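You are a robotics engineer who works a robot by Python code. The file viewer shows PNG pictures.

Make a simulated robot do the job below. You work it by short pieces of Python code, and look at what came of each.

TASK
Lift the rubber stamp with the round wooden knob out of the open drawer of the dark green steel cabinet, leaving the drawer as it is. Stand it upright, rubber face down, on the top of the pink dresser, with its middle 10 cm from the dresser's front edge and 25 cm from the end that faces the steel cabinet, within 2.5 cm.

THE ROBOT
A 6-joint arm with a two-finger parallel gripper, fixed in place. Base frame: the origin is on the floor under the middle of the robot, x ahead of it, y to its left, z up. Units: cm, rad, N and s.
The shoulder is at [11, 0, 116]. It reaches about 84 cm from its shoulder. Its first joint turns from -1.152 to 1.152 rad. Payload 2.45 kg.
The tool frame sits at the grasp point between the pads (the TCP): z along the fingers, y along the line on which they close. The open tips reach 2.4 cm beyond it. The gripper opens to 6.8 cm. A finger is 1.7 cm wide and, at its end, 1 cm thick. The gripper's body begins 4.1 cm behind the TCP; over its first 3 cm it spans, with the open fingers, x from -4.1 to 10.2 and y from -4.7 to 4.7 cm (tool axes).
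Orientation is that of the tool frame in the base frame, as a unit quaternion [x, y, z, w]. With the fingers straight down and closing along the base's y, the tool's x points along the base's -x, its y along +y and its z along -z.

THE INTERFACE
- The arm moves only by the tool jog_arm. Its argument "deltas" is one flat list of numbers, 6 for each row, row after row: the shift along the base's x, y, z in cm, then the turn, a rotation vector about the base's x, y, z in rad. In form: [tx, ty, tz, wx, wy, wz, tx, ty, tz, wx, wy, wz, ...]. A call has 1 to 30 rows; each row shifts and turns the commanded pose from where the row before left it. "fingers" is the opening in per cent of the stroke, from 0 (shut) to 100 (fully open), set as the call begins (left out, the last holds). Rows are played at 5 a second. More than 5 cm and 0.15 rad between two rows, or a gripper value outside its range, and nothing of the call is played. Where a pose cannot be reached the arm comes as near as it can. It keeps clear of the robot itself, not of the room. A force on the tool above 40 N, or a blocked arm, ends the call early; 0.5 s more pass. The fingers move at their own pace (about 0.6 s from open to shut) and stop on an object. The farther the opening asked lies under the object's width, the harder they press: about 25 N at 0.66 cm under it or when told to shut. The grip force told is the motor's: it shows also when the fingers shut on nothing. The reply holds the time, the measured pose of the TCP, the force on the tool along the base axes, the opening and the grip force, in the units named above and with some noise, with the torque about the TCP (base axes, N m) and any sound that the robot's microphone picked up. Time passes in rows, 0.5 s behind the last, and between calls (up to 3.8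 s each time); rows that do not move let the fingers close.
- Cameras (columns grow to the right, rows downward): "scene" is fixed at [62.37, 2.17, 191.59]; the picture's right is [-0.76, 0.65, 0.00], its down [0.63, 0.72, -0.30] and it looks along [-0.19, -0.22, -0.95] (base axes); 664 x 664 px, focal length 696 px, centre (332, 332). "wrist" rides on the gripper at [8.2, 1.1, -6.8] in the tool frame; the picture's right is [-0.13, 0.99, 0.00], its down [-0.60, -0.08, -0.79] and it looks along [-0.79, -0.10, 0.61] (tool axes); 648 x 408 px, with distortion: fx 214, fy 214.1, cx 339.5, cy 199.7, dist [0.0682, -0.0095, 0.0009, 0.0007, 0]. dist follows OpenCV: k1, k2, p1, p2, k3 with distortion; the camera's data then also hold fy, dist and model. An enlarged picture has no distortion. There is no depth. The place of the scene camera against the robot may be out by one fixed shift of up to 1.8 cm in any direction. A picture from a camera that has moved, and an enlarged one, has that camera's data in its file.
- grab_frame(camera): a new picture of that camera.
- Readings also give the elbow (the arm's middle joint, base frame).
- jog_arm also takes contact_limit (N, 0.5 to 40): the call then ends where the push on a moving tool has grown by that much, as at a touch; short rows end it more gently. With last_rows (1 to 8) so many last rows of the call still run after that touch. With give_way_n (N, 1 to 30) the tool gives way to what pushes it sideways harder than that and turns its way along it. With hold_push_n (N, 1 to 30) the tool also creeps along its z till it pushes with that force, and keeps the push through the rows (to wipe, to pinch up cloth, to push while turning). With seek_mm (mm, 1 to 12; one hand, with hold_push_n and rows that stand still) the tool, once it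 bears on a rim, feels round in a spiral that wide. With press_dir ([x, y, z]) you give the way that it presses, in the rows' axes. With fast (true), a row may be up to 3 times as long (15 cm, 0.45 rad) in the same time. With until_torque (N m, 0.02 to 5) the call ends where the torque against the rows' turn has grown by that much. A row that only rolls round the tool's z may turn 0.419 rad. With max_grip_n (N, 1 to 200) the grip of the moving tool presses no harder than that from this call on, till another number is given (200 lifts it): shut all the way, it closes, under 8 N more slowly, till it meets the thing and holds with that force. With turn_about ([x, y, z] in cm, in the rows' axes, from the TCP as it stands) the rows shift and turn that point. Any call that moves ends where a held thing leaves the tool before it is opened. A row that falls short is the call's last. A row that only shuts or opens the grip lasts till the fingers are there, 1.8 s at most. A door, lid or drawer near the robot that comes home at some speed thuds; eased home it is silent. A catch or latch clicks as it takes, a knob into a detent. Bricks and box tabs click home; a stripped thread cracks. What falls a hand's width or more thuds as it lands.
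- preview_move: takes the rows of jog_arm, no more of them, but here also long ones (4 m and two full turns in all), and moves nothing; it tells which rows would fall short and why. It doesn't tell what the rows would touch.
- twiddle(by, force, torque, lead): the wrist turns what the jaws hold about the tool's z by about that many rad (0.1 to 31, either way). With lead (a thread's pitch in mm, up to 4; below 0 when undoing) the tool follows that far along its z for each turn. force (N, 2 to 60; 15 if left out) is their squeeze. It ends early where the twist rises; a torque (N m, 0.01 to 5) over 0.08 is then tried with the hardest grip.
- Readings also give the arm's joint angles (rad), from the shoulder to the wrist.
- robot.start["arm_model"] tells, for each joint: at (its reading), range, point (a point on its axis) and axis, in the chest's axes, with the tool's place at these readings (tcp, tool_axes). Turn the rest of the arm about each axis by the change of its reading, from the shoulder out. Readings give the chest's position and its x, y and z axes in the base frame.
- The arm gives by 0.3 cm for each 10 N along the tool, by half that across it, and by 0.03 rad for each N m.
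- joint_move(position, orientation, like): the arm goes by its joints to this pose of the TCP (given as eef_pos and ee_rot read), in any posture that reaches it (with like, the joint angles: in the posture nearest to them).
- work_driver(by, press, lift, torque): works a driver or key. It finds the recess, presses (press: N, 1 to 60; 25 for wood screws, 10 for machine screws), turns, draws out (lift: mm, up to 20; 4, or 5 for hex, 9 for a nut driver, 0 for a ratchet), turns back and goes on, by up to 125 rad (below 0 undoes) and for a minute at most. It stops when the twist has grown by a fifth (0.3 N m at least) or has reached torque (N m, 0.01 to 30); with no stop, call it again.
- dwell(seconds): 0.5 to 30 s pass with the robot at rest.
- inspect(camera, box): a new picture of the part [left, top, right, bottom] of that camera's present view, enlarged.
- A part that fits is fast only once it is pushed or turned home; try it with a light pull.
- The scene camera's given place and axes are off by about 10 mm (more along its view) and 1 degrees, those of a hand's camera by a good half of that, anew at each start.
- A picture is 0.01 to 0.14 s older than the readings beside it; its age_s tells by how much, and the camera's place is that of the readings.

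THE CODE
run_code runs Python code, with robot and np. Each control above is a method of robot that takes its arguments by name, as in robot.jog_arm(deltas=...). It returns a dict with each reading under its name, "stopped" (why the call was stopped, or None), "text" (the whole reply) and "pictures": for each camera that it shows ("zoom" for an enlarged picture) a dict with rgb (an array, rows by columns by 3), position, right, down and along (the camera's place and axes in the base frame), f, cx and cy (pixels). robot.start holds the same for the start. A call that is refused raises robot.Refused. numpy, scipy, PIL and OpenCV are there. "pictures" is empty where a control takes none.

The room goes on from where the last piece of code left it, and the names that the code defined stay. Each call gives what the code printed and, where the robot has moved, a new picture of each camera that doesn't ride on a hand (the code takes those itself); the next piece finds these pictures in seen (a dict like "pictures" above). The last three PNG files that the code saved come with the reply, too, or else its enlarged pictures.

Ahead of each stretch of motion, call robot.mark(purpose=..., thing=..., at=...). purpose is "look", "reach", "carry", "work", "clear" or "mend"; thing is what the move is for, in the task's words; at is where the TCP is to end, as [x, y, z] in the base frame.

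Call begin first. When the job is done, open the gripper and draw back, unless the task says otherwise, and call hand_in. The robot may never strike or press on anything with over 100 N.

Request:
begin()

```text
The code runs in /workdir/runs/start0.
t: 0.0
eef_pos: [48.27, 6.78, 123.82]
ee_rot: [0.0, 1.0, 0.0, 0.001]
wrist_force: [-1.3, 0.6, 0.0]
torque: [-0.02, 0.0, 0.01]
gripper_width: 6.79
finger_force: 0.2
joint angles: [-0.178, 0.033, 0.0, 1.799, 0.0, 1.309, 0.178]
elbow: [14.83, 0.65, 147.73]
chest position: [10.97, 0.01, 116.03]
chest axes: [[1.0, 0.0, 0.0], [0.0, 1.0, 0.0], [0.0, 0.0, 1.0]]
at 0 s; pictures: scene
```

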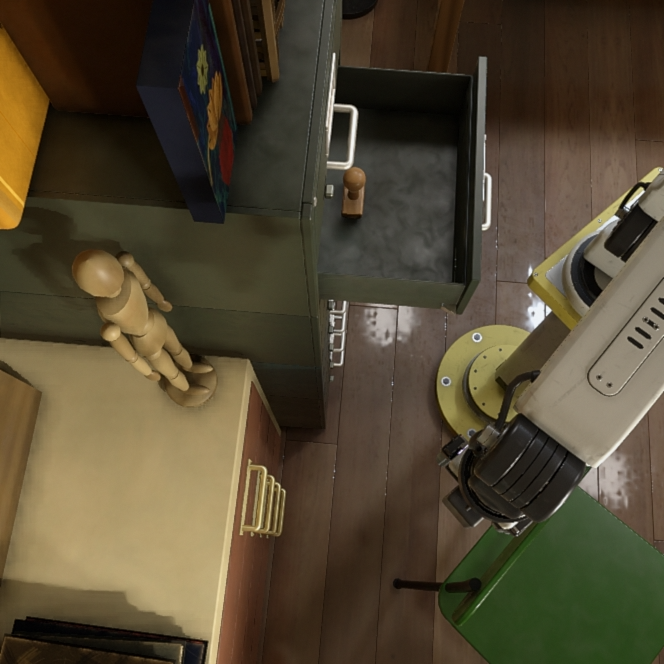

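```python
from PIL import Image
import json
s=robot.start
for k,v in s.items():
    if k!='pictures': print(k, v)
for k,p in s['pictures'].items():
    print(k,{a:b for a,b in p.items() if a!='rgb'})
w=robot.grab_frame(camera='wrist')
W0=w['pictures']['wrist']
print({a:b for a,b in W0.items() if a!='rgb'})
Image.fromarray(W0['rgb']).resize((1296,816),Image.LANCZOS).save('w0.png')
z=robot.inspect(camera='scene',box=[300,140,410,250])
Z0=z['pictures']['zoom']
print({a:b for a,b in Z0.items() if a!='rgb'})
Image.fromarray(Z0['rgb']).save('z0.png')
Image.fromarray(s['pictures']['scene']['rgb']).resize((1328,1328),Image.LANCZOS).save('s0.png')
```

```text
stopped None
text t: 0.0
eef_pos: [48.27, 6.78, 123.82]
ee_rot: [0.0, 1.0, 0.0, 0.001]
wrist_force: [-1.3, 0.6, 0.0]
torque: [-0.02, 0.0, 0.01]
gripper_width: 6.79
finger_force: 0.2
joint angles: [-0.178, 0.033, 0.0, 1.799, 0.0, 1.309, 0.178]
elbow: [14.83, 0.65, 147.73]
chest position: [10.97, 0.01, 116.03]
chest axes: [[1.0, 0.0, 0.0], [0.0, 1.0, 0.0], [0.0, 0.0, 1.0]]
t 0.0
eef_pos [48.27, 6.78, 123.82]
ee_rot [0.0, 1.0, 0.0, 0.001]
wrist_force [-1.3, 0.6, 0.0]
torque [-0.02, 0.0, 0.01]
gripper_width 6.79
finger_force 0.2
joint angles [-0.178, 0.033, 0.0, 1.799, 0.0, 1.309, 0.178]
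elbow [14.83, 0.65, 147.73]
chest position [10.97, 0.01, 116.03]
chest axes [[1.0, 0.0, 0.0], [0.0, 1.0, 0.0], [0.0, 0.0, 1.0]]
arm_model {'at': [-0.17872, 0.03316, 0.0, 1.79943, 0.0, 1.30882, 0.1782], 'range': [[-1.11701, 1.11701], [-0.31416, 2.70526], [0.0, 0.0], [0.03491, 2.56563], [-2.86234, 2.86234], [-2.00713, 2.00713], [-3.00197, 3.00197]], 'point': [[0.0, 0.0, -11.8], [0.0, 0.0, 0.0], [0.31, 0.06, 9.5], [3.85, 0.7, 31.57], [15.02, 2.71, 31.49], [37.2, 6.72, 25.46], [37.21, 6.72, 18.86]], 'axis': [[0.0, 0.0, -1.0], [-0.1777, 0.9841, 0.0], [0.0, 0.0, 0.0], [-0.1777, 0.9841, 0.0], [0.9506, 0.1716, -0.2588], [-0.1777, 0.9841, 0.0], [0.0002, 0.0, -1.0]], 'slides': [False, False, False, False, False, False, False], 'tcp': [37.21, 6.72, 7.76], 'tool_axes': [[-1.0, -0.0004, -0.0002], [-0.0004, 1.0, 0.0], [0.0002, 0.0, -1.0]]}
scene {'position': array([ 62.37,   2.17, 191.59]), 'right': array([-0.7559,  0.6546,  0.    ]), 'down': array([ 0.6251,  0.7219, -0.2968]), 'along': array([-0.1943, -0.2244, -0.9549]), 'f': 695.8, 'cx': 332.0, 'cy': 332.0, 'age_s': 0.076}
wrist {'position': array([ 39.99,   7.79, 130.54]), 'right': array([1.289e-01, 9.917e-01, 2.000e-04]), 'down': array([ 0.6038, -0.0786,  0.7933]), 'along': array([ 0.7867, -0.1021, -0.6088]), 'f': 214.0, 'cx': 339.5, 'cy': 199.7, 'fy': 214.1, 'dist': array([ 0.0682, -0.0095,  0.0009,  0.0007,  0.    ]), 'model': 'radial', 'age_s': 0.028}
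{'position': array([ 39.99,   7.79, 130.54]), 'right': array([1.289e-01, 9.917e-01, 2.000e-04]), 'down': array([ 0.6038, -0.0786,  0.7933]), 'along': array([ 0.7867, -0.1021, -0.6088]), 'f': 214.0, 'cx': 339.5, 'cy': 199.7, 'fy': 214.1, 'dist': array([ 0.0682, -0.0095,  0.0009,  0.0007,  0.    ]), 'model': 'radial', 'age_s': 0.028}
{'position': array([ 62.37,   2.17, 191.59]), 'right': array([-0.7559,  0.6546,  0.    ]), 'down': array([ 0.6251,  0.7219, -0.2968]), 'along': array([-0.1943, -0.2244, -0.9549]), 'f': 4199.8, 'cx': 193.2, 'cy': 1159.0, 'age_s': 0.076}
at 0 s; pictures: w0.png, z0.png, s0.png
```

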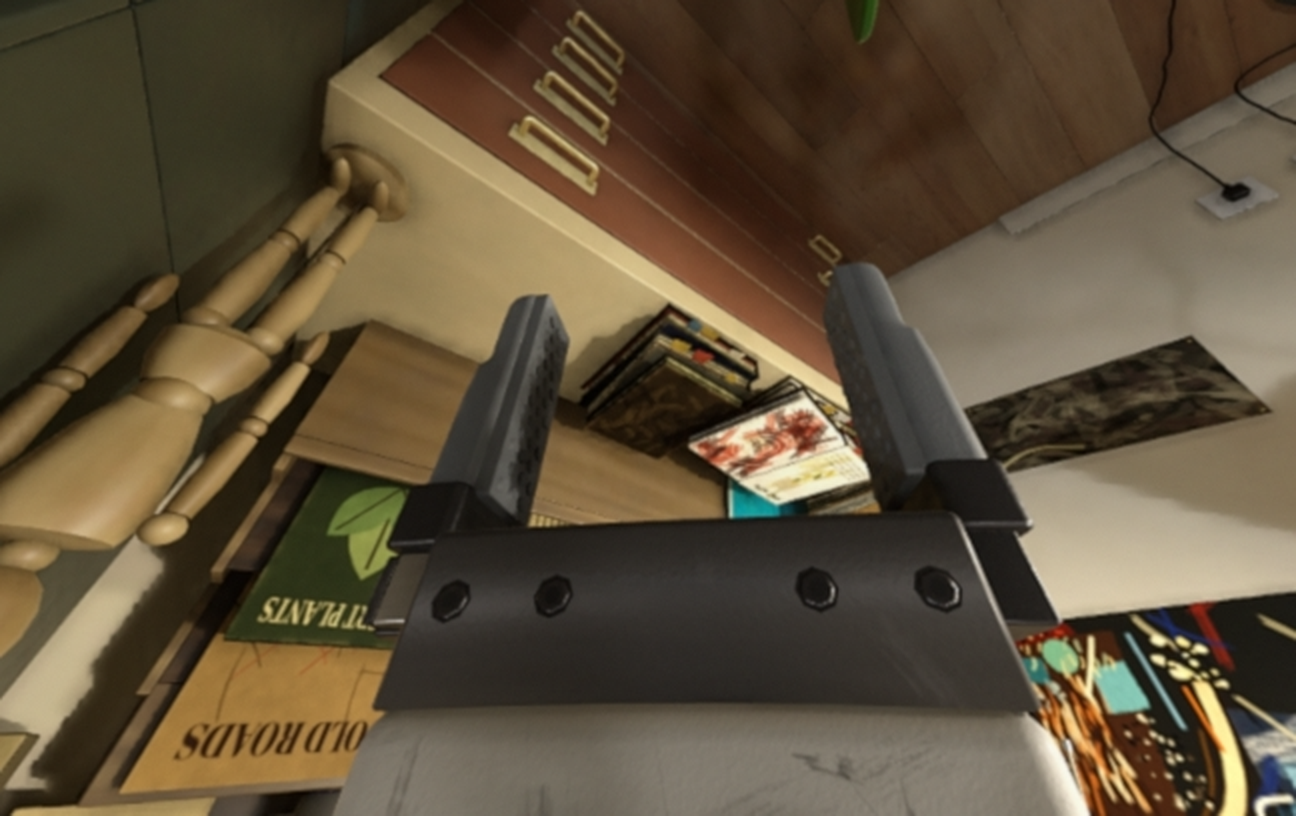

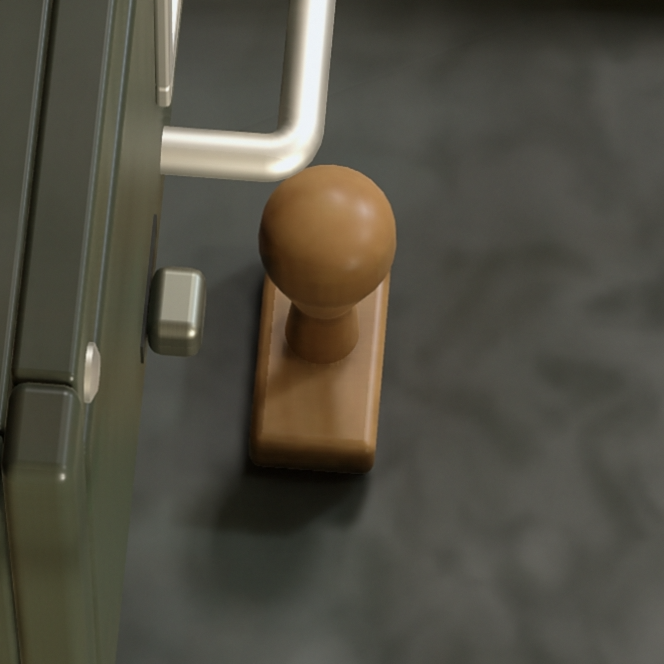

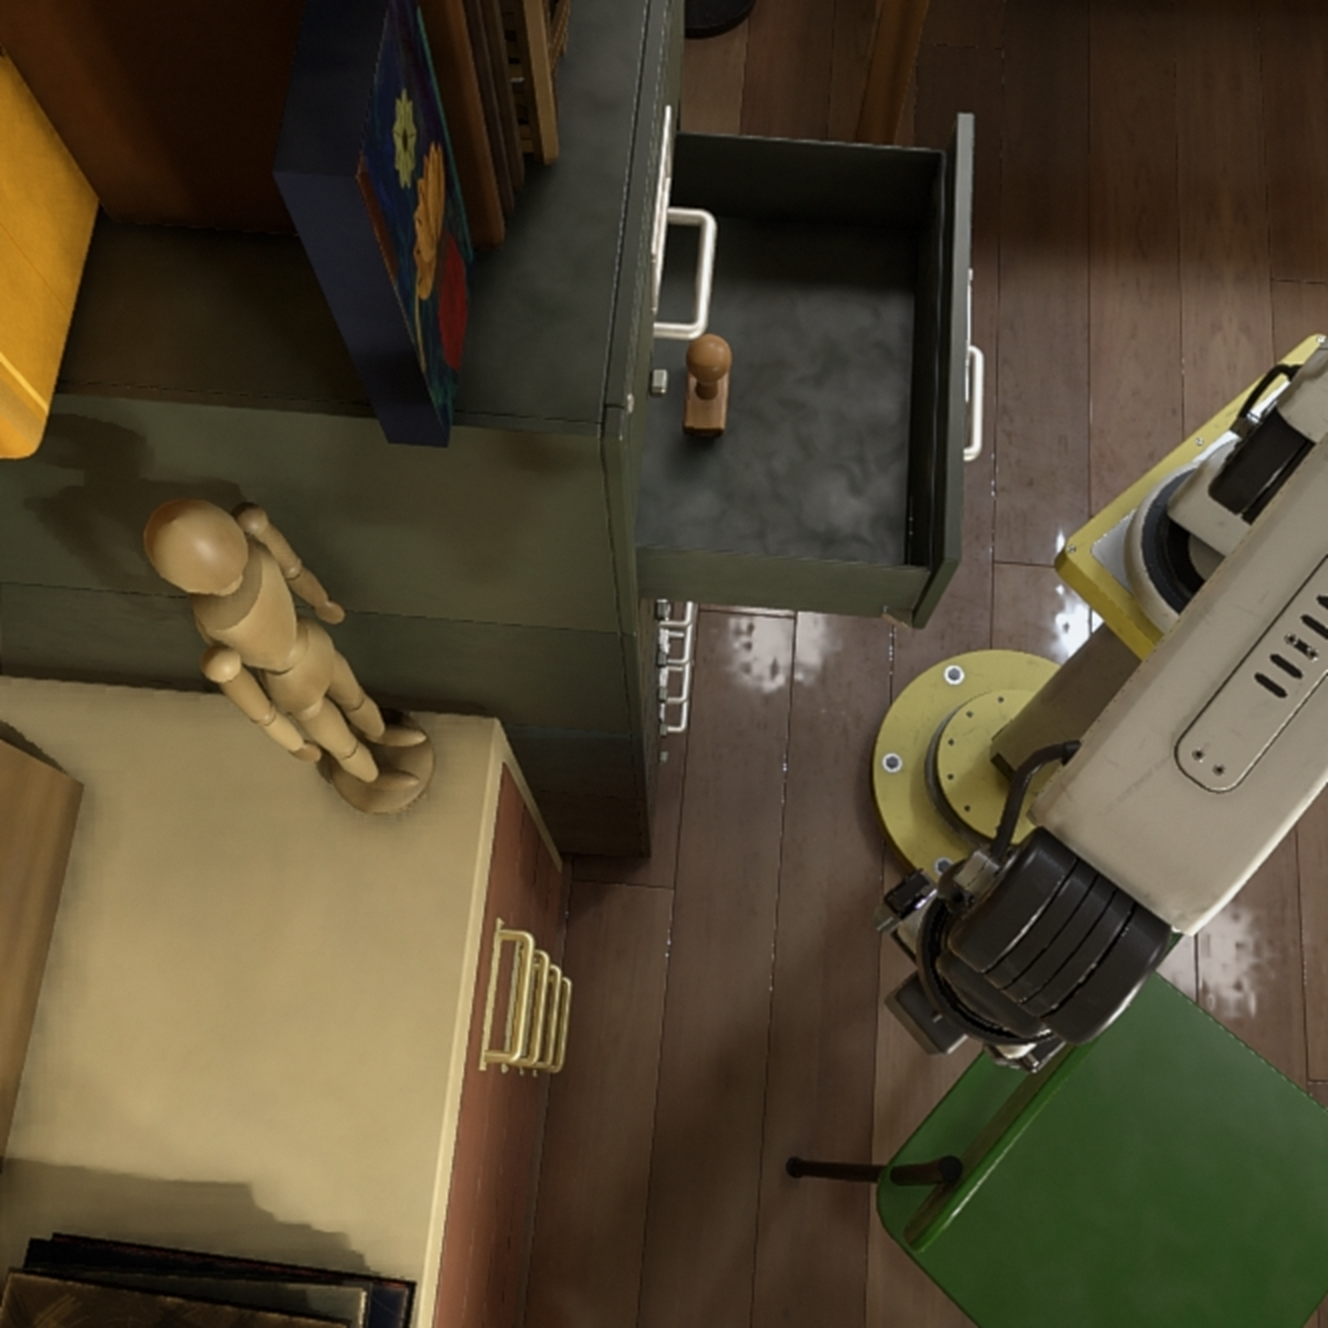

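```python
import cv2
S0=robot.start['pictures']['scene']
def ray(c,u,v):
    if 'dist' in c:
        K=np.array([[c['f'],0,c['cx']],[0,c.get('fy',c['f']),c['cy']],[0,0,1]])
        x,y=cv2.undistortPointsIter(np.array([[[u,v]]],float),K,np.array(c['dist']),None,None,(3,100,1e-9))[0,0]
    else:
        x=(u-c['cx'])/c['f']; y=(v-c['cy'])/c['f']
    d=np.array(c['right'])*x+np.array(c['down'])*y+np.array(c['along'])
    return np.array(c['position'],float), d/np.linalg.norm(d)
def atz(c,u,v,z):
    o,d=ray(c,u,v); return o+d*(z-o[2])/d[2]
def proj(c,P):
    q=np.array(P,float)-c['position']; x=q@c['right']/(q@c['along']); y=q@c['down']/(q@c['along'])
    if 'dist' in c:
        k1,k2,p1,p2,k3=c['dist']; r=x*x+y*y; s=1+k1*r+k2*r*r+k3*r**3
        x,y=x*s+2*p1*x*y+p2*(r+2*x*x), y*s+p1*(r+2*y*y)+2*p2*x*y
    return np.array([c['cx']+c['f']*x,c['cy']+c.get('fy',c['f'])*y])
def tri(*rs):
    A=np.zeros((3,3));b=np.zeros(3)
    for o,d in rs:
        M=np.eye(3)-np.outer(d,d);A+=M;b+=M@o
    P=np.linalg.solve(A,b)
    return P,[round(float(np.linalg.norm(np.cross(P-o,d))),2) for o,d in rs]
def zoom(cam,box,name):
    p=robot.inspect(camera=cam,box=box)['pictures']['zoom']
    Image.fromarray(p['rgb']).save(name); return p
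np.set_printoptions(precision=2,suppress=True)
print(tri(ray(S0,248.5,359),ray(W0,164.5,40.5)))
Za=zoom('scene',[180,320,320,460],'za.png')
Zb=zoom('wrist',[130,0,330,130],'zb.png')
Zc=zoom('scene',[200,440,320,560],'zc.png')
print(Zb['rgb'].shape,{a:b for a,b in Zb.items() if a!='rgb'})
```

```text
(array([ 52.7 , -31.19,  74.52]), [0.07, 0.07])
(411, 648, 3) {'position': array([ 39.99,   7.79, 130.54]), 'right': array([0.13, 0.99, 0.  ]), 'down': array([ 0.6 , -0.08,  0.79]), 'along': array([ 0.79, -0.1 , -0.61]), 'f': 704.9, 'cx': 666.3, 'cy': 628.5, 'age_s': 0.028}
at 0 s; pictures: za.png, zb.png, zc.png
```

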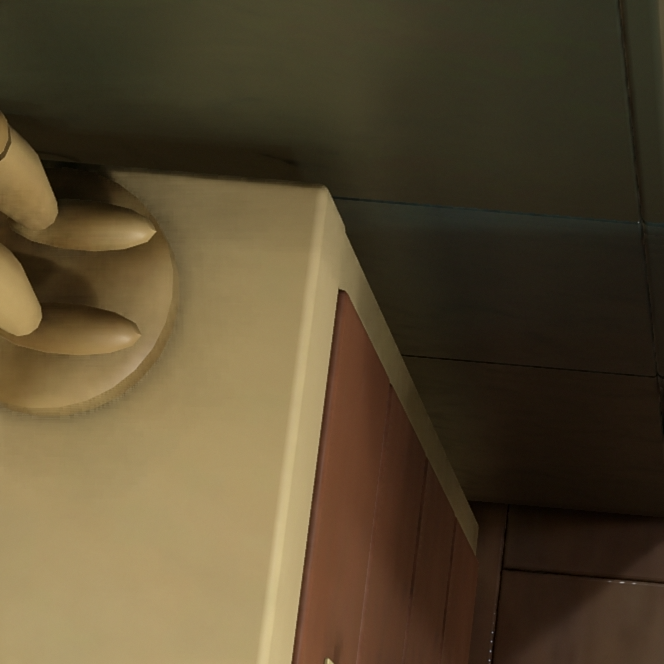

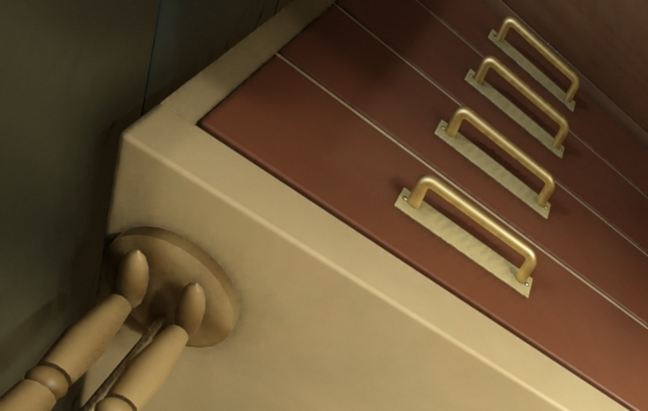

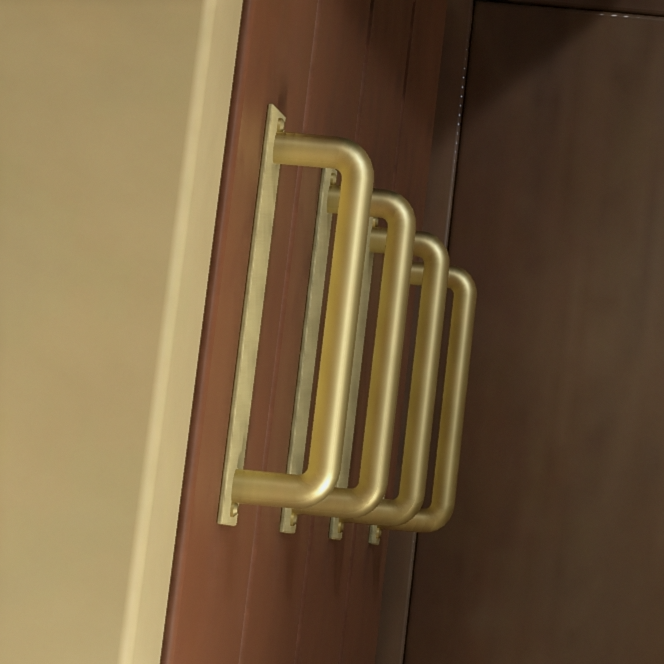

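```python
print('corner',tri(ray(Za,323,187),ray(Zb,124,135)))
print('drawer front corner',tri(ray(Za,340,290),ray(Zb,198,123)))
print('plate a',tri(ray(Zc,271,104),ray(Zb,395,205)))
print('plate b',tri(ray(Zc,219,523),ray(Zb,528,298)))
print('plate2 b',tri(ray(Zc,281,532),ray(Zb,547,218)))
print('plate3 b',tri(ray(Zc,331,538),ray(Zb,561,158)))
print('toe',tri(ray(Za,155,232),ray(Zb,137,251)),tri(ray(Za,139,335),ray(Zb,195,283)))
print('floor dresser corner',atz(Za,478,527,0))
print('floor cabinet corner',atz(S0,325,428,0))
for z in (72,74.5,77):
    print(z,[atz(S0,*p,z) for p in [(248.5,359),(209,664),(0,338)]])
for z in (100,110,120,130,135):
    print('cab top',z,[atz(S0,*p,z) for p in [(311,217),(340,0),(30,205)]])
for z in (60,70,80,90,100):
    print('drawer',z,[atz(S0,*p,z) for p in [(354.5,179),(353,207),(486,57),(480,280)]])
Zd=zoom('scene',[290,30,510,250],'zd.png')
Ze=zoom('scene',[290,190,510,410],'ze.png')
Zf=zoom('scene',[290,280,400,440],'zf.png')
```

```text
corner (array([ 52.8 , -31.19,  74.44]), [0.07, 0.07])
drawer front corner (array([ 54.3 , -29.43,  68.13]), [0.15, 0.15])
plate a (array([ 63.63, -19.79,  61.98]), [0.0, 0.0])
plate b (array([ 73.33, -10.37,  62.13]), [0.04, 0.04])
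plate2 b (array([ 73.34, -10.37,  44.06]), [0.06, 0.06])
plate3 b (array([ 73.23, -10.33,  26.62]), [0.07, 0.07])
toe (array([ 58.59, -32.73,  78.34]), [0.14, 0.14]) (array([ 61.31, -30.22,  78.19]), [0.14, 0.14])
floor dresser corner [ 52.84 -30.44   0.  ]
floor cabinet corner [ 43.04 -23.11   0.  ]
72 [array([ 52.55, -31.85,  72.  ]), array([88.28,  2.64, 72.  ]), array([ 83.82, -64.09,  72.  ])]
74.5 [array([ 52.76, -31.14,  74.5 ]), array([87.74,  2.63, 74.5 ]), array([ 83.38, -62.71,  74.5 ])]
77 [array([ 52.96, -30.43,  77.  ]), array([87.2 ,  2.62, 77.  ]), array([ 82.93, -61.32,  77.  ])]
cab top 100 [array([ 34.58, -34.58, 100.  ]), array([  5.92, -61.05, 100.  ]), array([ 64.37, -62.94, 100.  ])]
cab top 110 [array([ 37.62, -30.57, 110.  ]), array([ 12.08, -54.14, 110.  ]), array([ 64.15, -55.83, 110.  ])]
cab top 120 [array([ 40.65, -26.56, 120.  ]), array([ 18.25, -47.24, 120.  ]), array([ 63.93, -48.72, 120.  ])]
cab top 130 [array([ 43.69, -22.54, 130.  ]), array([ 24.41, -40.34, 130.  ]), array([ 63.72, -41.61, 130.  ])]
cab top 135 [array([ 45.2 , -20.54, 135.  ]), array([ 27.49, -36.89, 135.  ]), array([ 63.61, -38.06, 135.  ])]
drawer 60 [array([  9.68, -51.37,  60.  ]), array([ 14.29, -46.63,  60.  ]), array([-33.25, -55.15,  60.  ]), array([  5.68, -17.46,  60.  ])]
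drawer 70 [array([ 13.69, -47.3 ,  70.  ]), array([ 17.94, -42.92,  70.  ]), array([-25.99, -50.79,  70.  ]), array([  9.99, -15.97,  70.  ])]
drawer 80 [array([ 17.69, -43.23,  80.  ]), array([ 21.6 , -39.21,  80.  ]), array([-18.72, -46.44,  80.  ]), array([ 14.3 , -14.47,  80.  ])]
drawer 90 [array([ 21.69, -39.16,  90.  ]), array([ 25.25, -35.5 ,  90.  ]), array([-11.45, -42.08,  90.  ]), array([ 18.61, -12.98,  90.  ])]
drawer 100 [array([ 25.7, -35.1, 100. ]), array([ 28.91, -31.79, 100.  ]), array([ -4.19, -37.72, 100.  ]), array([ 22.91, -11.49, 100.  ])]
at 0 s; pictures: zd.png, ze.png, zf.png
```

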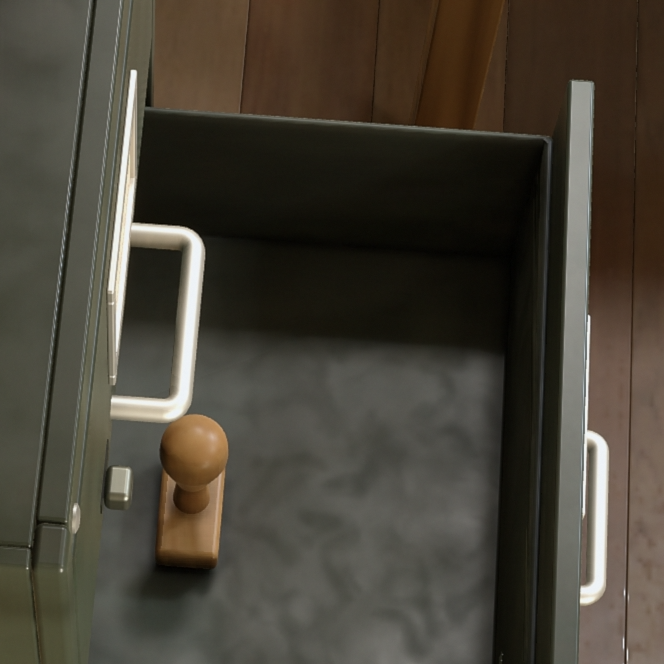

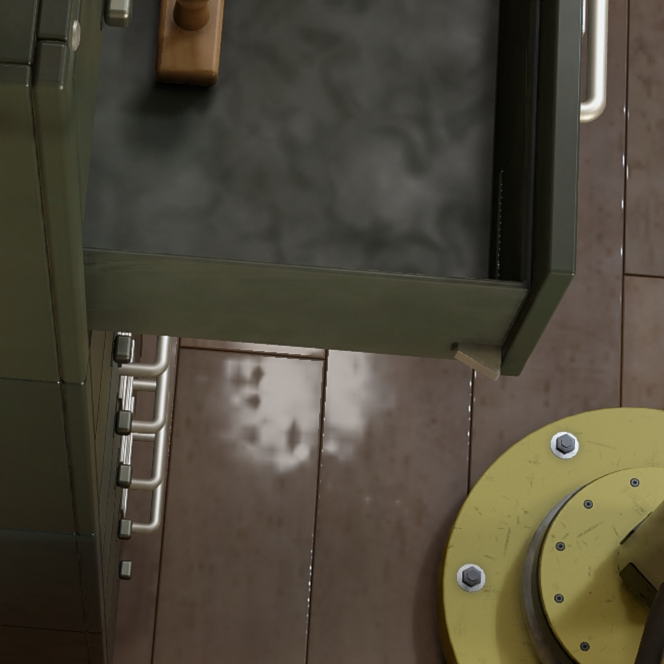

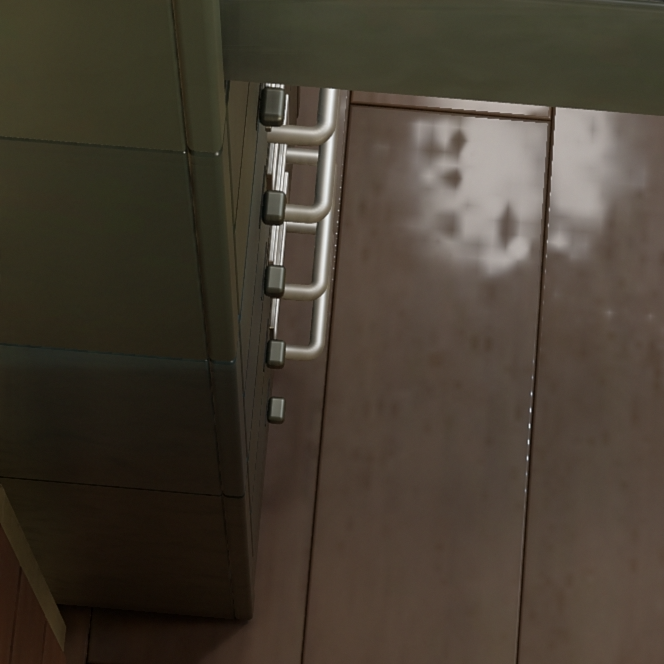

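```python
from scipy.spatial.transform import Rotation as R
from scipy.optimize import least_squares
ang=np.arctan2(33.77,34.98); A=np.array([np.cos(ang),np.sin(ang),0]); N=np.array([-np.sin(ang),np.cos(ang),0]); EZ=np.array([0,0,1.])
def F(P): return np.array([np.dot(P,A),np.dot(P,N),P[2]])
def B(a,n,z): return a*A+n*N+z*EZ
def atplane(c,u,v,nrm,d0):
    o,d=ray(c,u,v); return o+d*(d0-o@nrm)/(d@nrm)
cf=F(atz(Zf,252,618,0)); print('cab floor corner',cf)
print('cab top corner',F(atplane(Zd,66,570,A,cf[0])), F(atplane(Zd,72,570,N,cf[1])))
for p in [(222,153),(234,362),(243,497)]: print('seam',F(atplane(Zf,*p,A,cf[0])))
for da in (1.5,2.5):
    print(da,'front top near',F(atplane(Ze,574,274,A,cf[0]-da)),F(atplane(Ze,548,272,A,cf[0]-da)),'bottom',F(atplane(Ze,519,376,A,cf[0]-da)))
    print('side top',F(atplane(Ze,528,287,A,cf[0]-da-1)),F(atplane(Ze,85,250,A,cf[0]-da-1)),'side bottom',F(atplane(Ze,90,330,A,cf[0]-da-1)))
print('handle root near',F(atplane(Zd,111,408,N,cf[1])),'far',F(atplane(Zd,132,235,N,cf[1])))
for z in (112,115,118,121): print(z,'handle',F(atz(Zd,111,408,z)),F(atz(Zd,132,235,z)),F(atz(Zd,192,400,z)),F(atz(Zd,204,250,z)),'latch',F(atz(Zd,131,485,z)))
print('cab far top',F(atz(S0,340,0,128)))
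for z in (105,110,112): print(z,'front far',F(atz(Zd,593,82,z)),F(atz(Ze,574,274,z)), 'wall far',F(atz(Zd,548,138,z)))
for z in (90,93,96): print(z,'floor far',F(atz(Zd,510,258,z)),F(atz(Zd,205,237,z)),'stamp base',F(atz(Z0,252,468,z)),F(atz(Z0,372,474,z)))
for z in (98,100,102,104): print(z,'knob',F(atz(Z0,328,234,z)))
print('mannequin head',tri(ray(S0,98,273),ray(W0,-5,300)))
print('mann shoulder',tri(ray(S0,110,331),ray(W0,82,264)))
print('mann hand',tri(ray(S0,153,375),ray(W0,157,174)),tri(ray(S0,165,305),ray(W0,79,147)))
Zg=zoom('scene',[425,380,605,560],'zg.png')
Zh=zoom('scene',[0,0,340,340],'zh.png')
Zi=zoom('scene',[0,364,300,664],'zi.png')
```

```text
cab floor corner [ 15.16 -46.3    0.  ]
cab top corner [ 15.16 -46.58 128.37] [ 15.69 -46.3  129.49]
seam [ 15.16 -46.49  97.46]
seam [ 15.16 -46.5   68.55]
seam [ 15.16 -46.44  39.48]
1.5 front top near [ 13.66 -26.5  112.22] [ 13.66 -27.55 112.2 ] bottom [ 13.66 -26.44  99.35]
side top [ 12.66 -27.61 107.92] [ 12.66 -46.58 107.94] side bottom [ 12.66 -46.53  97.91]
2.5 front top near [ 12.66 -26.04 109.79] [ 12.66 -27.12 109.77] bottom [ 12.66 -25.97  96.53]
side top [ 11.66 -27.19 105.44] [ 11.66 -46.72 105.46] side bottom [ 11.66 -46.67  95.14]
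handle root near [  2.71 -46.3  117.8 ] far [ -6.79 -46.3  115.74]
112 handle [ -0.73 -46.66 112.  ] [ -9.41 -46.53 112.  ] [ -1.42 -43.23 112.  ] [ -8.92 -43.3  112.  ] latch [  2.87 -45.48 112.  ]
115 handle [  1.05 -46.47 115.  ] [ -7.3  -46.35 115.  ] [  0.38 -43.17 115.  ] [ -6.84 -43.24 115.  ] latch [  4.51 -45.34 115.  ]
118 handle [  2.83 -46.29 118.  ] [ -5.2  -46.17 118.  ] [  2.18 -43.12 118.  ] [ -4.75 -43.19 118.  ] latch [  6.15 -45.2  118.  ]
121 handle [  4.6 -46.1 121. ] [ -3.1  -45.99 121.  ] [  3.98 -43.06 121.  ] [ -2.67 -43.13 121.  ] latch [  7.79 -45.06 121.  ]
cab far top [-12.3  -46.11 128.  ]
105 front far [-25.07 -25.12 105.  ] [ 10.68 -25.11 105.  ] wall far [-21.6  -27.23 105.  ]
110 front far [-20.94 -26.08 110.  ] [ 12.74 -26.08 110.  ] wall far [-17.68 -28.07 110.  ]
112 front far [-19.29 -26.46 112.  ] [ 13.57 -26.46 112.  ] wall far [-16.11 -28.4  112.  ]
90 floor far [-25.22 -26.59  90.  ] [-25.06 -43.74  90.  ] stamp base [ -4.46 -44.74  90.  ] [ -4.56 -41.53  90.  ]
93 floor far [-23.11 -27.04  93.  ] [-22.95 -43.68  93.  ] stamp base [ -2.95 -44.65  93.  ] [ -3.06 -41.54  93.  ]
96 floor far [-20.99 -27.49  96.  ] [-20.84 -43.62  96.  ] stamp base [ -1.45 -44.56  96.  ] [ -1.56 -41.55  96.  ]
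98 knob [ -7.07 -43.16  98.  ]
100 knob [ -5.93 -43.13 100.  ]
102 knob [ -4.78 -43.1  102.  ]
104 knob [ -3.64 -43.07 104.  ]
mannequin head (array([ 62.97, -34.99, 123.15]), [0.11, 0.11])
mann shoulder (array([ 65.79, -31.32, 118.21]), [0.15, 0.15])
mann hand (array([ 65.89, -30.37, 100.92]), [0.14, 0.14]) (array([ 58.72, -37.2 , 101.04]), [0.1, 0.1])
at 0 s; pictures: zg.png, zh.png, zi.png
```

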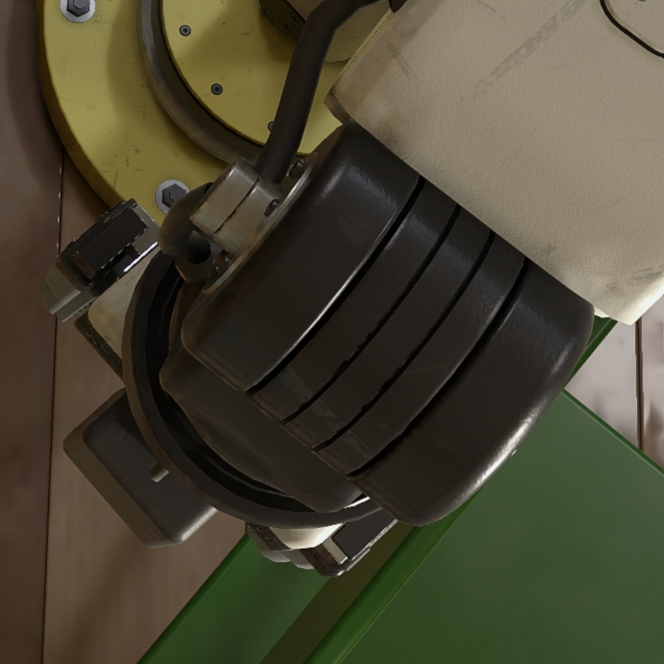

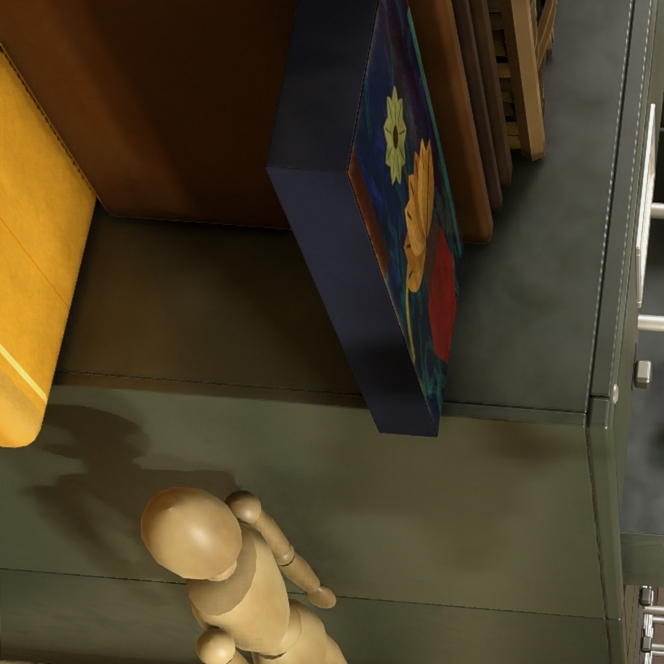

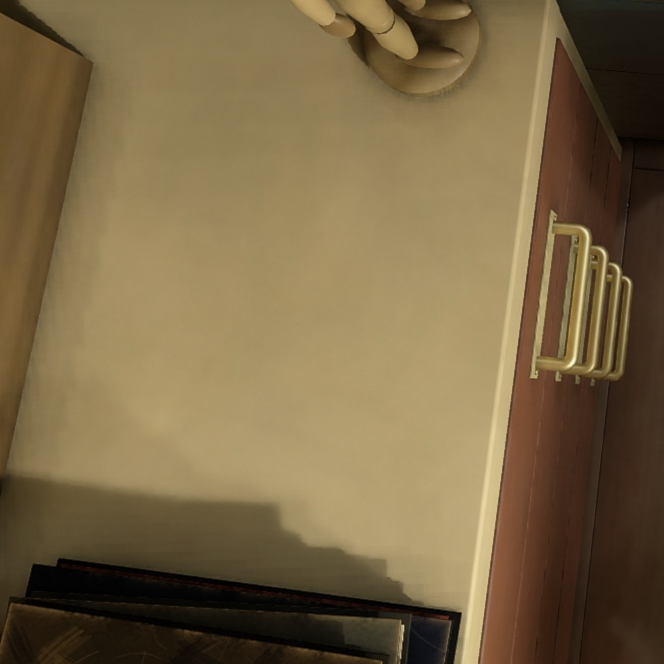

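```python
am=robot.start['arm_model']; CH=np.array(robot.start['chest position'])
idx=[0,1,3,4,5,6]
q0=np.array(am['at']); PT=np.array(am['point']); AX=np.array(am['axis']); RG=np.array(am['range'])
TA=np.array(am['tool_axes']).T
def fk(q):
    Rm=np.eye(3); t=np.zeros(3); pts=[]
    for i in range(7):
        pts.append(Rm@PT[i]+t+CH)
        if i==2: continue
        Ri=R.from_rotvec(AX[i]/np.linalg.norm(AX[i])*(q[i]-q0[i])).as_matrix()
        t=t+Rm@(PT[i]-Ri@PT[i]); Rm=Rm@Ri
    return Rm@np.array(am['tcp'])+t+CH, Rm@TA, np.array(pts)
def ik(P,Rm,qs=None):
    qs=q0 if qs is None else qs
    def f(x):
        q=np.zeros(7); q[idx]=x; p,r,_=fk(q)
        return np.r_[p-P,20*R.from_matrix(r@Rm.T).as_rotvec()]
    s=least_squares(f,np.array(qs)[idx]); q=np.zeros(7); q[idx]=s.x
    return q,np.linalg.norm(s.fun)
def ori(phi,th,roll=0):
    phi,th,roll=np.radians([phi,th,roll])
    h=N*np.cos(phi)+A*np.sin(phi)
    z=-h*np.sin(th)-EZ*np.cos(th); x=h*np.cos(th)-EZ*np.sin(th); y=np.cross(z,x)
    return R.from_rotvec(h*roll).as_matrix()@np.c_[x,y,z]
P0=np.array(robot.start['eef_pos']); R0=R.from_quat(robot.start['ee_rot']).as_matrix()
def T0(P): return R0.T@(P-P0)
for zt in (-4.1,-7,-9,-11,-13):
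    print(zt,'box',[T0(atz(Zg,*p,P0[2]-zt)) for p in [(63,443),(146,547),(180,543)]],'ring',[T0(atz(Zg,*p,P0[2]-zt)) for p in [(123,345),(175,475),(300,527),(160,252)]])
for zt in (-17.7,-20): print(zt,'wrist',[T0(atz(Zg,*p,P0[2]-zt)) for p in [(182,335),(420,525),(595,320),(345,125),(195,215)]])
for zt in (2.4,-3): print(zt,'finger',[T0(atz(Zg,*p,P0[2]-zt)) for p in [(42,295),(62,322),(135,200),(335,575)]])
K=B(-3.6,-43.07,104)
for phi in (20,30,44,60):
    for th in (25,35,45):
        q,e=ik(K,ori(phi,th),np.array([-1,0.4,0,2.2,0,0,0])*np.array([-1,1,1,1,1,1,1])); print(phi,th,q,round(e,3),F(fk(q)[2][5]))
C=np.array([52.8,-31.19,74.44]); TG=C+25*A-10*N+6*EZ; print(TG)
for th in (25,30,35,45):
    q,e=ik(TG,ori(-28.5,th)); print(th,q,round(e,3))
```

```text
-4.1 box [array([-4.01, -1.29, -4.09]), array([-4.18,  1.77, -4.09]), array([-3.5 ,  2.23, -4.09])] ring [array([-1.29, -2.02, -4.1 ]), array([-2.49,  1.02, -4.1 ]), array([-1.07,  3.85, -4.1 ]), array([ 0.97, -3.05, -4.1 ])]
-7 box [array([-4.47, -1.44, -6.99]), array([-4.64,  1.48, -6.99]), array([-3.99,  1.92, -6.99])] ring [array([-1.88, -2.14, -7.  ]), array([-3.02,  0.77, -6.99]), array([-1.67,  3.46, -7.  ]), array([ 0.28, -3.12, -7.  ])]
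-9 box [array([-4.79, -1.54, -8.99]), array([-4.95,  1.28, -8.99]), array([-4.33,  1.71, -8.99])] ring [array([-2.29, -2.22, -9.  ]), array([-3.39,  0.59, -8.99]), array([-2.08,  3.2 , -9.  ]), array([-0.2 , -3.17, -9.  ])]
-11 box [array([ -5.12,  -1.65, -10.99]), array([ -5.27,   1.07, -10.99]), array([ -4.66,   1.49, -10.99])] ring [array([ -2.69,  -2.3 , -10.99]), array([ -3.76,   0.41, -10.99]), array([ -2.5 ,   2.93, -11.  ]), array([ -0.67,  -3.22, -11.  ])]
-13 box [array([ -5.44,  -1.75, -12.99]), array([ -5.58,   0.87, -12.99]), array([ -5.  ,   1.28, -12.99])] ring [array([ -3.1 ,  -2.38, -12.99]), array([ -4.13,   0.24, -12.99]), array([ -2.91,   2.67, -12.99]), array([ -1.15,  -3.27, -13.  ])]
-17.7 wrist [array([ -3.06,  -1.97, -17.69]), array([ -2.15,   3.49, -17.7 ]), array([  3.15,   3.04, -17.71]), array([  2.22,  -2.79, -17.7 ]), array([ -1.26,  -3.45, -17.7 ])]
-20 wrist [array([ -3.58,  -2.09, -19.99]), array([ -2.7 ,   3.12, -19.99]), array([  2.35,   2.69, -20.  ]), array([  1.47,  -2.87, -20.  ]), array([ -1.85,  -3.51, -20.  ])]
2.4 finger [array([-0.7 , -4.15,  2.4 ]), array([-0.79, -3.27,  2.4 ]), array([ 3.  , -4.36,  2.39]), array([0.1 , 6.17, 2.4 ])]
-3 finger [array([-1.74, -4.19, -3.  ]), array([-1.82, -3.38, -3.  ]), array([ 1.67, -4.38, -3.  ]), array([-1.  ,  5.34, -3.  ])]
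20 25 [ 1.11  0.17  0.    2.38 -0.12  0.16  0.15] 0.0 [ -1.04 -36.04 120.04]
20 35 [ 1.1   0.15  0.    2.47 -2.85  0.1   2.89] 0.0 [ -0.13 -33.54 118.5 ]
20 45 [ 1.1   0.17  0.    2.55  0.1  -0.37 -0.06] 0.0 [  0.68 -31.31 116.51]
30 25 [ 1.06  0.17  0.    2.37 -0.56  0.21  0.79] 0.0 [  0.14 -36.59 120.04]
30 35 [ 1.04  0.16  0.    2.46 -1.98  0.18  2.22] 0.0 [  1.47 -34.28 118.5 ]
30 45 [ 1.01  0.18  0.    2.54  0.59 -0.4  -0.33] 0.0 [  2.66 -32.23 116.51]
44 25 [ 1.01  0.19  0.    2.34 -0.79  0.32  1.28] 0.0 [  1.59 -37.68 120.04]
44 35 [ 0.96  0.19  0.    2.42 -1.54  0.34  2.06] 0.0 [  3.44 -35.76 118.5 ]
44 45 [ 0.91  0.21  0.    2.49  1.13 -0.5  -0.57] 0.0 [  5.1  -34.07 116.51]
60 25 [ 0.96  0.22  0.    2.3  -0.81  0.47  1.6 ] 0.0 [  2.87 -39.32 120.04]
60 35 [ 0.89  0.23  0.    2.36 -1.26  0.51  2.08] 0.0 [  5.18 -37.99 118.5 ]
60 45 [ 0.83  0.27  0.    2.4  -1.58  0.65  2.45] 0.0 [  7.23 -36.81 116.52]
[ 77.73 -21.02  80.44]
25 [ 0.31  1.63  0.    0.48 -0.    0.6   0.  ] 0.0
30 [ 0.31  1.55  0.    0.65 -0.    0.42  0.  ] 0.0
35 [ 0.31  1.52  0.    0.76 -0.    0.26  0.  ] 0.0
45 [ 0.31  1.48  0.    0.9   0.01 -0.03 -0.01] 0.0
at 0 s; pictures: none, as the robot has not moved
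```

```python
def boxpts(x0,x1,y0,y1,z0,z1,st=1.0):
    g=[np.linspace(a,b,max(2,int(np.ceil((b-a)/st))+1)) for a,b in ((x0,x1),(y0,y1),(z0,z1))]
    P=np.array(np.meshgrid(*g,indexing='ij')).reshape(3,-1).T
    on=sum([(np.isclose(P[:,i],g[i][0])|np.isclose(P[:,i],g[i][-1])).astype(int) for i in range(3)])
    return P[on>=2]
def cyl(r,zs): return np.array([[r*np.cos(t),r*np.sin(t),z] for z in zs for t in np.linspace(0,2*np.pi,20,endpoint=False)])
def hand(op=6.8):
    h=op/2
    cr=np.array([-0.13,0.99,0]);cd=np.array([-0.6,-0.08,-0.79]);ca=np.array([-0.79,-0.1,0.61])
    cam=np.array([8.2,1.1,-6.8])+boxpts(-3,2.5,-1.8,1.8,-1.6,0.2)@np.array([cr,cd,ca])
    return np.vstack([boxpts(-.85,.85,h,h+1,-2.5,2.4),boxpts(-.85,.85,-h-1,-h,-2.5,2.4),boxpts(-1.4,1.4,-h-1.3,h+1.3,-5,-2.5),
      boxpts(-2.2,2.2,-3.8,3.8,-10,-4.1),boxpts(-4.5,-2,-1.6,1.6,-10,-5),cyl(3.7,(-10,-11,-12,-13,-14,-15)),cyl(4.3,(-16.5,-17.7,-19)),cam,boxpts(2,8,-2,3,-10.5,-8.5)])
OB={'cab':(-21,15.2,-100,-46.3,112.5,128.5),'cabside':(13,15.2,-100,-46.3,0,128.5),'handle':(-7.5,2.2,-46.3,-43.15,115,116),'latch':(3.9,5.5,-46.3,-45.2,114.5,116.5),
    'front':(-19.3,13.7,-27.6,-26.4,98,112.3),'front2':(-19,13,-28,-26.4,98,108),'fhandle':(-7.5,2.2,-26.4,-23.2,100,103),'side':(12.3,12.7,-50,-27,98,108),'floor':(-19,13,-70,-27,97,98.4)}
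def sd(Pf,b):
    lo=np.array(b[0::2]);hi=np.array(b[1::2]); d=np.maximum(lo-Pf,Pf-hi)
    return np.linalg.norm(np.maximum(d,0),axis=1)+np.minimum(d.max(1),0)
FM=np.array([A,N,EZ])
def clear(P,Rm,H,extra=None):
    W=P+H@Rm.T
    Pf=W@FM.T
    return {k:float(sd(Pf,b).min()) for k,b in OB.items()}
H=hand(6.0)
def fmt(c): return ' '.join(f'{k}:{v:.1f}' for k,v in c.items() if v<5)
for phi in (30,37,44,52,60):
    for th in (35,40,45,50):
        q,e=ik(K,ori(phi,th),np.array([.96,.19,0,2.42,-1.6,.4,2.1])); print(phi,th,q,fmt(clear(K,ori(phi,th),H)))
print()
for z in (106,108,110,112,114,116,118,120):
    best=[]
    for phi in (44,55,65,75):
        bb=None
        for th in (25,35,45):
            for a in (-6,-4,-2,0):
                for n in np.arange(-42,-33,.5):
                    c=min(clear(B(a,n,z),ori(phi,th),H).values())
                    if bb is None or c>bb[0]: bb=(round(c,1),phi,th,a,float(n))
        best.append(bb)
    print(z,best)
```

```text
30 35 [ 1.04  0.16  0.    2.46 -1.98  0.18  2.22] cab:2.4 handle:1.1 latch:4.4 front:3.6 front2:3.2 fhandle:5.0 floor:3.1
30 40 [ 1.03  0.17  0.    2.5  -2.37  0.28  2.63] cab:2.8 handle:1.8 latch:4.9 front:3.3 front2:2.9 fhandle:5.0 floor:3.2
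30 45 [ 1.01  0.18  0.    2.54 -2.55  0.4   2.81] cab:3.3 handle:2.5 front:2.0 front2:2.7 fhandle:4.9 floor:2.4
30 50 [ 1.    0.21  0.    2.57 -2.64  0.54  2.92] cab:3.7 handle:3.2 front:0.7 front2:2.7 fhandle:4.5 floor:1.3
37 35 [ 1.    0.17  0.    2.45 -1.71  0.26  2.1 ] cab:2.3 handle:0.8 latch:3.8 front:4.2 front2:3.8 floor:3.1
37 40 [ 0.98  0.18  0.    2.48 -2.06  0.34  2.46] cab:2.7 handle:1.6 latch:4.2 front:4.0 front2:3.6 floor:3.2
37 45 [ 0.96  0.19  0.    2.52 -2.26  0.45  2.67] cab:3.1 handle:2.2 latch:4.8 front:2.7 front2:3.4 floor:2.4
37 50 [ 0.94  0.22  0.    2.55 -2.38  0.57  2.81] cab:3.5 handle:2.9 front:1.2 front2:3.3 floor:1.3
44 35 [ 0.96  0.19  0.    2.42 -1.54  0.34  2.06] cab:2.2 handle:0.5 latch:3.3 front2:4.6 side:4.8 floor:3.1
44 40 [ 0.93  0.19  0.    2.46 -1.82  0.41  2.36] cab:2.6 handle:1.2 latch:3.6 front:4.7 front2:4.4 side:4.8 floor:3.2
44 45 [ 0.91  0.21  0.    2.49 -2.01  0.5   2.57] cab:3.0 handle:1.9 latch:4.0 front:3.4 front2:4.3 side:4.7 floor:2.4
44 50 [ 0.88  0.24  0.    2.52 -2.14  0.61  2.72] cab:3.3 handle:2.6 latch:4.7 front:2.1 front2:4.2 side:4.6 floor:1.3
52 35 [ 0.92  0.21  0.    2.39 -1.39  0.43  2.06] cab:2.1 handle:0.2 latch:2.8 side:4.0 floor:3.1
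52 40 [ 0.89  0.22  0.    2.43 -1.61  0.49  2.3 ] cab:2.4 handle:0.8 latch:2.9 side:3.9 floor:3.2
52 45 [ 0.86  0.24  0.    2.45 -1.78  0.57  2.49] cab:2.8 handle:1.4 latch:3.3 front:4.6 side:3.7 floor:2.4
52 50 [ 0.83  0.27  0.    2.47 -1.9   0.67  2.64] cab:3.1 handle:2.1 latch:3.8 front:3.4 side:3.7 floor:1.3
60 35 [ 0.89  0.23  0.    2.36 -1.26  0.51  2.08] cab:1.5 handle:0.1 latch:2.1 side:3.5 floor:3.1
60 40 [ 0.86  0.25  0.    2.38 -1.44  0.57  2.28] cab:1.9 handle:0.5 latch:2.4 side:3.2 floor:3.2
60 45 [ 0.83  0.27  0.    2.4  -1.58  0.65  2.45] cab:2.4 handle:1.0 latch:2.6 side:3.1 floor:2.4
60 50 [ 0.79  0.3   0.    2.42 -1.69  0.74  2.58] cab:2.8 handle:1.6 latch:3.1 front:4.8 side:3.0 floor:1.3

106 [(2.2, 44, 45, -2, -41.0), (2.9, 55, 45, -6, -40.0), (3.2, 65, 45, -6, -38.5), (3.5, 75, 45, -6, -37.0)]
108 [(1.8, 44, 45, -2, -40.5), (2.4, 55, 45, -4, -39.5), (3.0, 65, 45, -6, -38.0), (3.5, 75, 35, -6, -36.5)]
110 [(1.6, 44, 35, 0, -39.5), (1.9, 55, 25, -6, -38.0), (2.6, 65, 45, -6, -37.5), (3.3, 75, 35, -4, -36.0)]
112 [(1.6, 44, 45, 0, -40.0), (1.9, 55, 35, 0, -38.0), (2.4, 65, 35, -6, -37.0), (3.2, 75, 45, -4, -36.0)]
114 [(2.6, 44, 25, -6, -33.5), (2.7, 55, 25, 0, -36.5), (3.3, 65, 25, -6, -36.0), (3.5, 75, 25, 0, -35.5)]
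116 [(4.5, 44, 25, -6, -34.5), (3.9, 55, 25, 0, -34.5), (3.9, 65, 25, -6, -35.0), (3.8, 75, 25, -6, -35.0)]
118 [(4.9, 44, 25, 0, -34.0), (4.5, 55, 35, 0, -34.0), (4.5, 65, 35, -6, -34.0), (4.3, 75, 25, 0, -34.5)]
120 [(6.0, 44, 25, -6, -33.5), (5.8, 55, 25, -6, -33.5), (5.7, 65, 35, 0, -33.5), (5.7, 75, 35, -6, -33.5)]
at 0 s; pictures: none, as the robot has not moved
```

```python
from scipy.interpolate import PchipInterpolator, CubicSpline
def path(wps,rows,kind='pchip'):
    # wps: rows of (a,n,z,phi,theta); eased timing along the whole path
    w=np.array(wps,float); d=np.diff(w,axis=0)
    L=np.r_[0,np.cumsum(np.sqrt((d[:,:3]**2).sum(1)+((d[:,3:]*0.3)**2).sum(1)))]; L/=L[-1]
    sp=PchipInterpolator(L,w) if kind=='pchip' else CubicSpline(L,w,bc_type='natural')
    t=(np.arange(rows)+.5)/rows; v=np.minimum(1,np.minimum(t,1-t)/0.3); v=np.sin(v*np.pi/2); s=np.cumsum(v)/v.sum()
    return sp(np.clip(s,0,1))
def deltas(ps,P,Rm):
    out=[]
    for p in ps:
        Pn=B(*p[:3]); Rn=ori(*p[3:]); out.append(np.r_[Pn-P,R.from_matrix(Rn@Rm.T).as_rotvec()]); P,Rm=Pn,Rn
    return np.array(out)
def check(ps,q,H,step=1):
    for i,p in enumerate(ps):
        q,e=ik(B(*p[:3]),ori(*p[3:]),q)
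        if i%step==0 or i==len(ps)-1: print(p,q[idx],'ERR' if e>.01 else '',fmt(clear(B(*p[:3]),ori(*p[3:]),H)))
    return q
def wristcam(P,Rm):
    c=dict(W0); c.pop('rgb')
    c['position']=P+Rm@R0.T@(W0['position']-P0)
    for k in ('right','down','along'): c[k]=Rm@R0.T@W0[k]
    return c
phi0=np.degrees(np.arctan2(-A[0],-N[0])); st=np.r_[F(P0),phi0,0]
print(st,np.abs(ori(phi0,0)-R0).max())
w1=[-1.5,-34.5,119.5,62,25]
ps=path([st,[19,-32.5,123,10,9],w1],22)
check(ps,q0,H,2)
D=deltas(ps,P0,R0); print(np.linalg.norm(D[:,:3],axis=1).max(),np.linalg.norm(D[:,3:],axis=1).max())
print(robot.preview_move(deltas=D.ravel().tolist())['text'])
c=wristcam(B(*w1[:3]),ori(*w1[3:])); print(proj(c,K),proj(c,K-5.5*EZ+3*A),proj(S0,B(*w1[:3])))
```

```text
[ 39.44 -28.65 123.82 -46.01   0.  ] 0.001999998000002
[ 39.16 -28.71 123.82 -45.22   0.07] [-0.17  0.03  1.8  -0.    1.31  0.19]  
[ 37.03 -29.2  123.8  -39.19   0.7 ] [-0.13 -0.02  1.86 -0.    1.29  0.25]  
[ 33.24 -30.04 123.72 -28.56   2.04] [-0.05 -0.11  1.95 -0.01  1.27  0.36]  
[ 28.61 -30.96 123.55 -15.81   4.02] [ 0.06 -0.21  2.05 -0.03  1.24  0.48]  
[ 23.89 -31.79 123.3   -3.     6.35] [ 0.18 -0.3   2.13 -0.06  1.21  0.59]  
[ 19.14 -32.48 123.01   9.62   8.92] [ 0.32 -0.37  2.2  -0.1   1.19  0.69]  
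[ 14.38 -33.07 122.56  22.07  11.87] [ 0.46 -0.42  2.26 -0.15  1.15  0.78]  
[  9.6  -33.61 121.83  34.35  15.35] [ 0.61 -0.45  2.31 -0.21  1.1   0.87]  
[  4.88 -34.05 120.92  46.25  19.22] [ 0.75 -0.44  2.34 -0.29  1.04  0.98]  
[  0.98 -34.35 120.07  55.91  22.69] [ 0.86 -0.41  2.36 -0.38  0.98  1.1 ]  
[ -1.21 -34.48 119.57  61.3   24.73] [ 0.92 -0.38  2.36 -0.43  0.95  1.17]  handle:4.6
[ -1.5 -34.5 119.5  62.   25. ] [ 0.92 -0.38  2.36 -0.44  0.95  1.18]  handle:4.6
2.44918964564957 0.11435763972846805
would fall short: row 10, 11, 12, 13, 14, 15, 16, 17, 18, 19, 20 (row 10: joint 2 at its end (1 is at the shoulder); short by 1.3 cm and 0.052 rad; no clear posture reaches the last pose from here; it does with the tool turned by [0.07, 0.227, -0.105] rad about the base axes)
[414.45  29.86] [434.25 -70.23] [428.62 134.32]
at 0 s; pictures: scene
```

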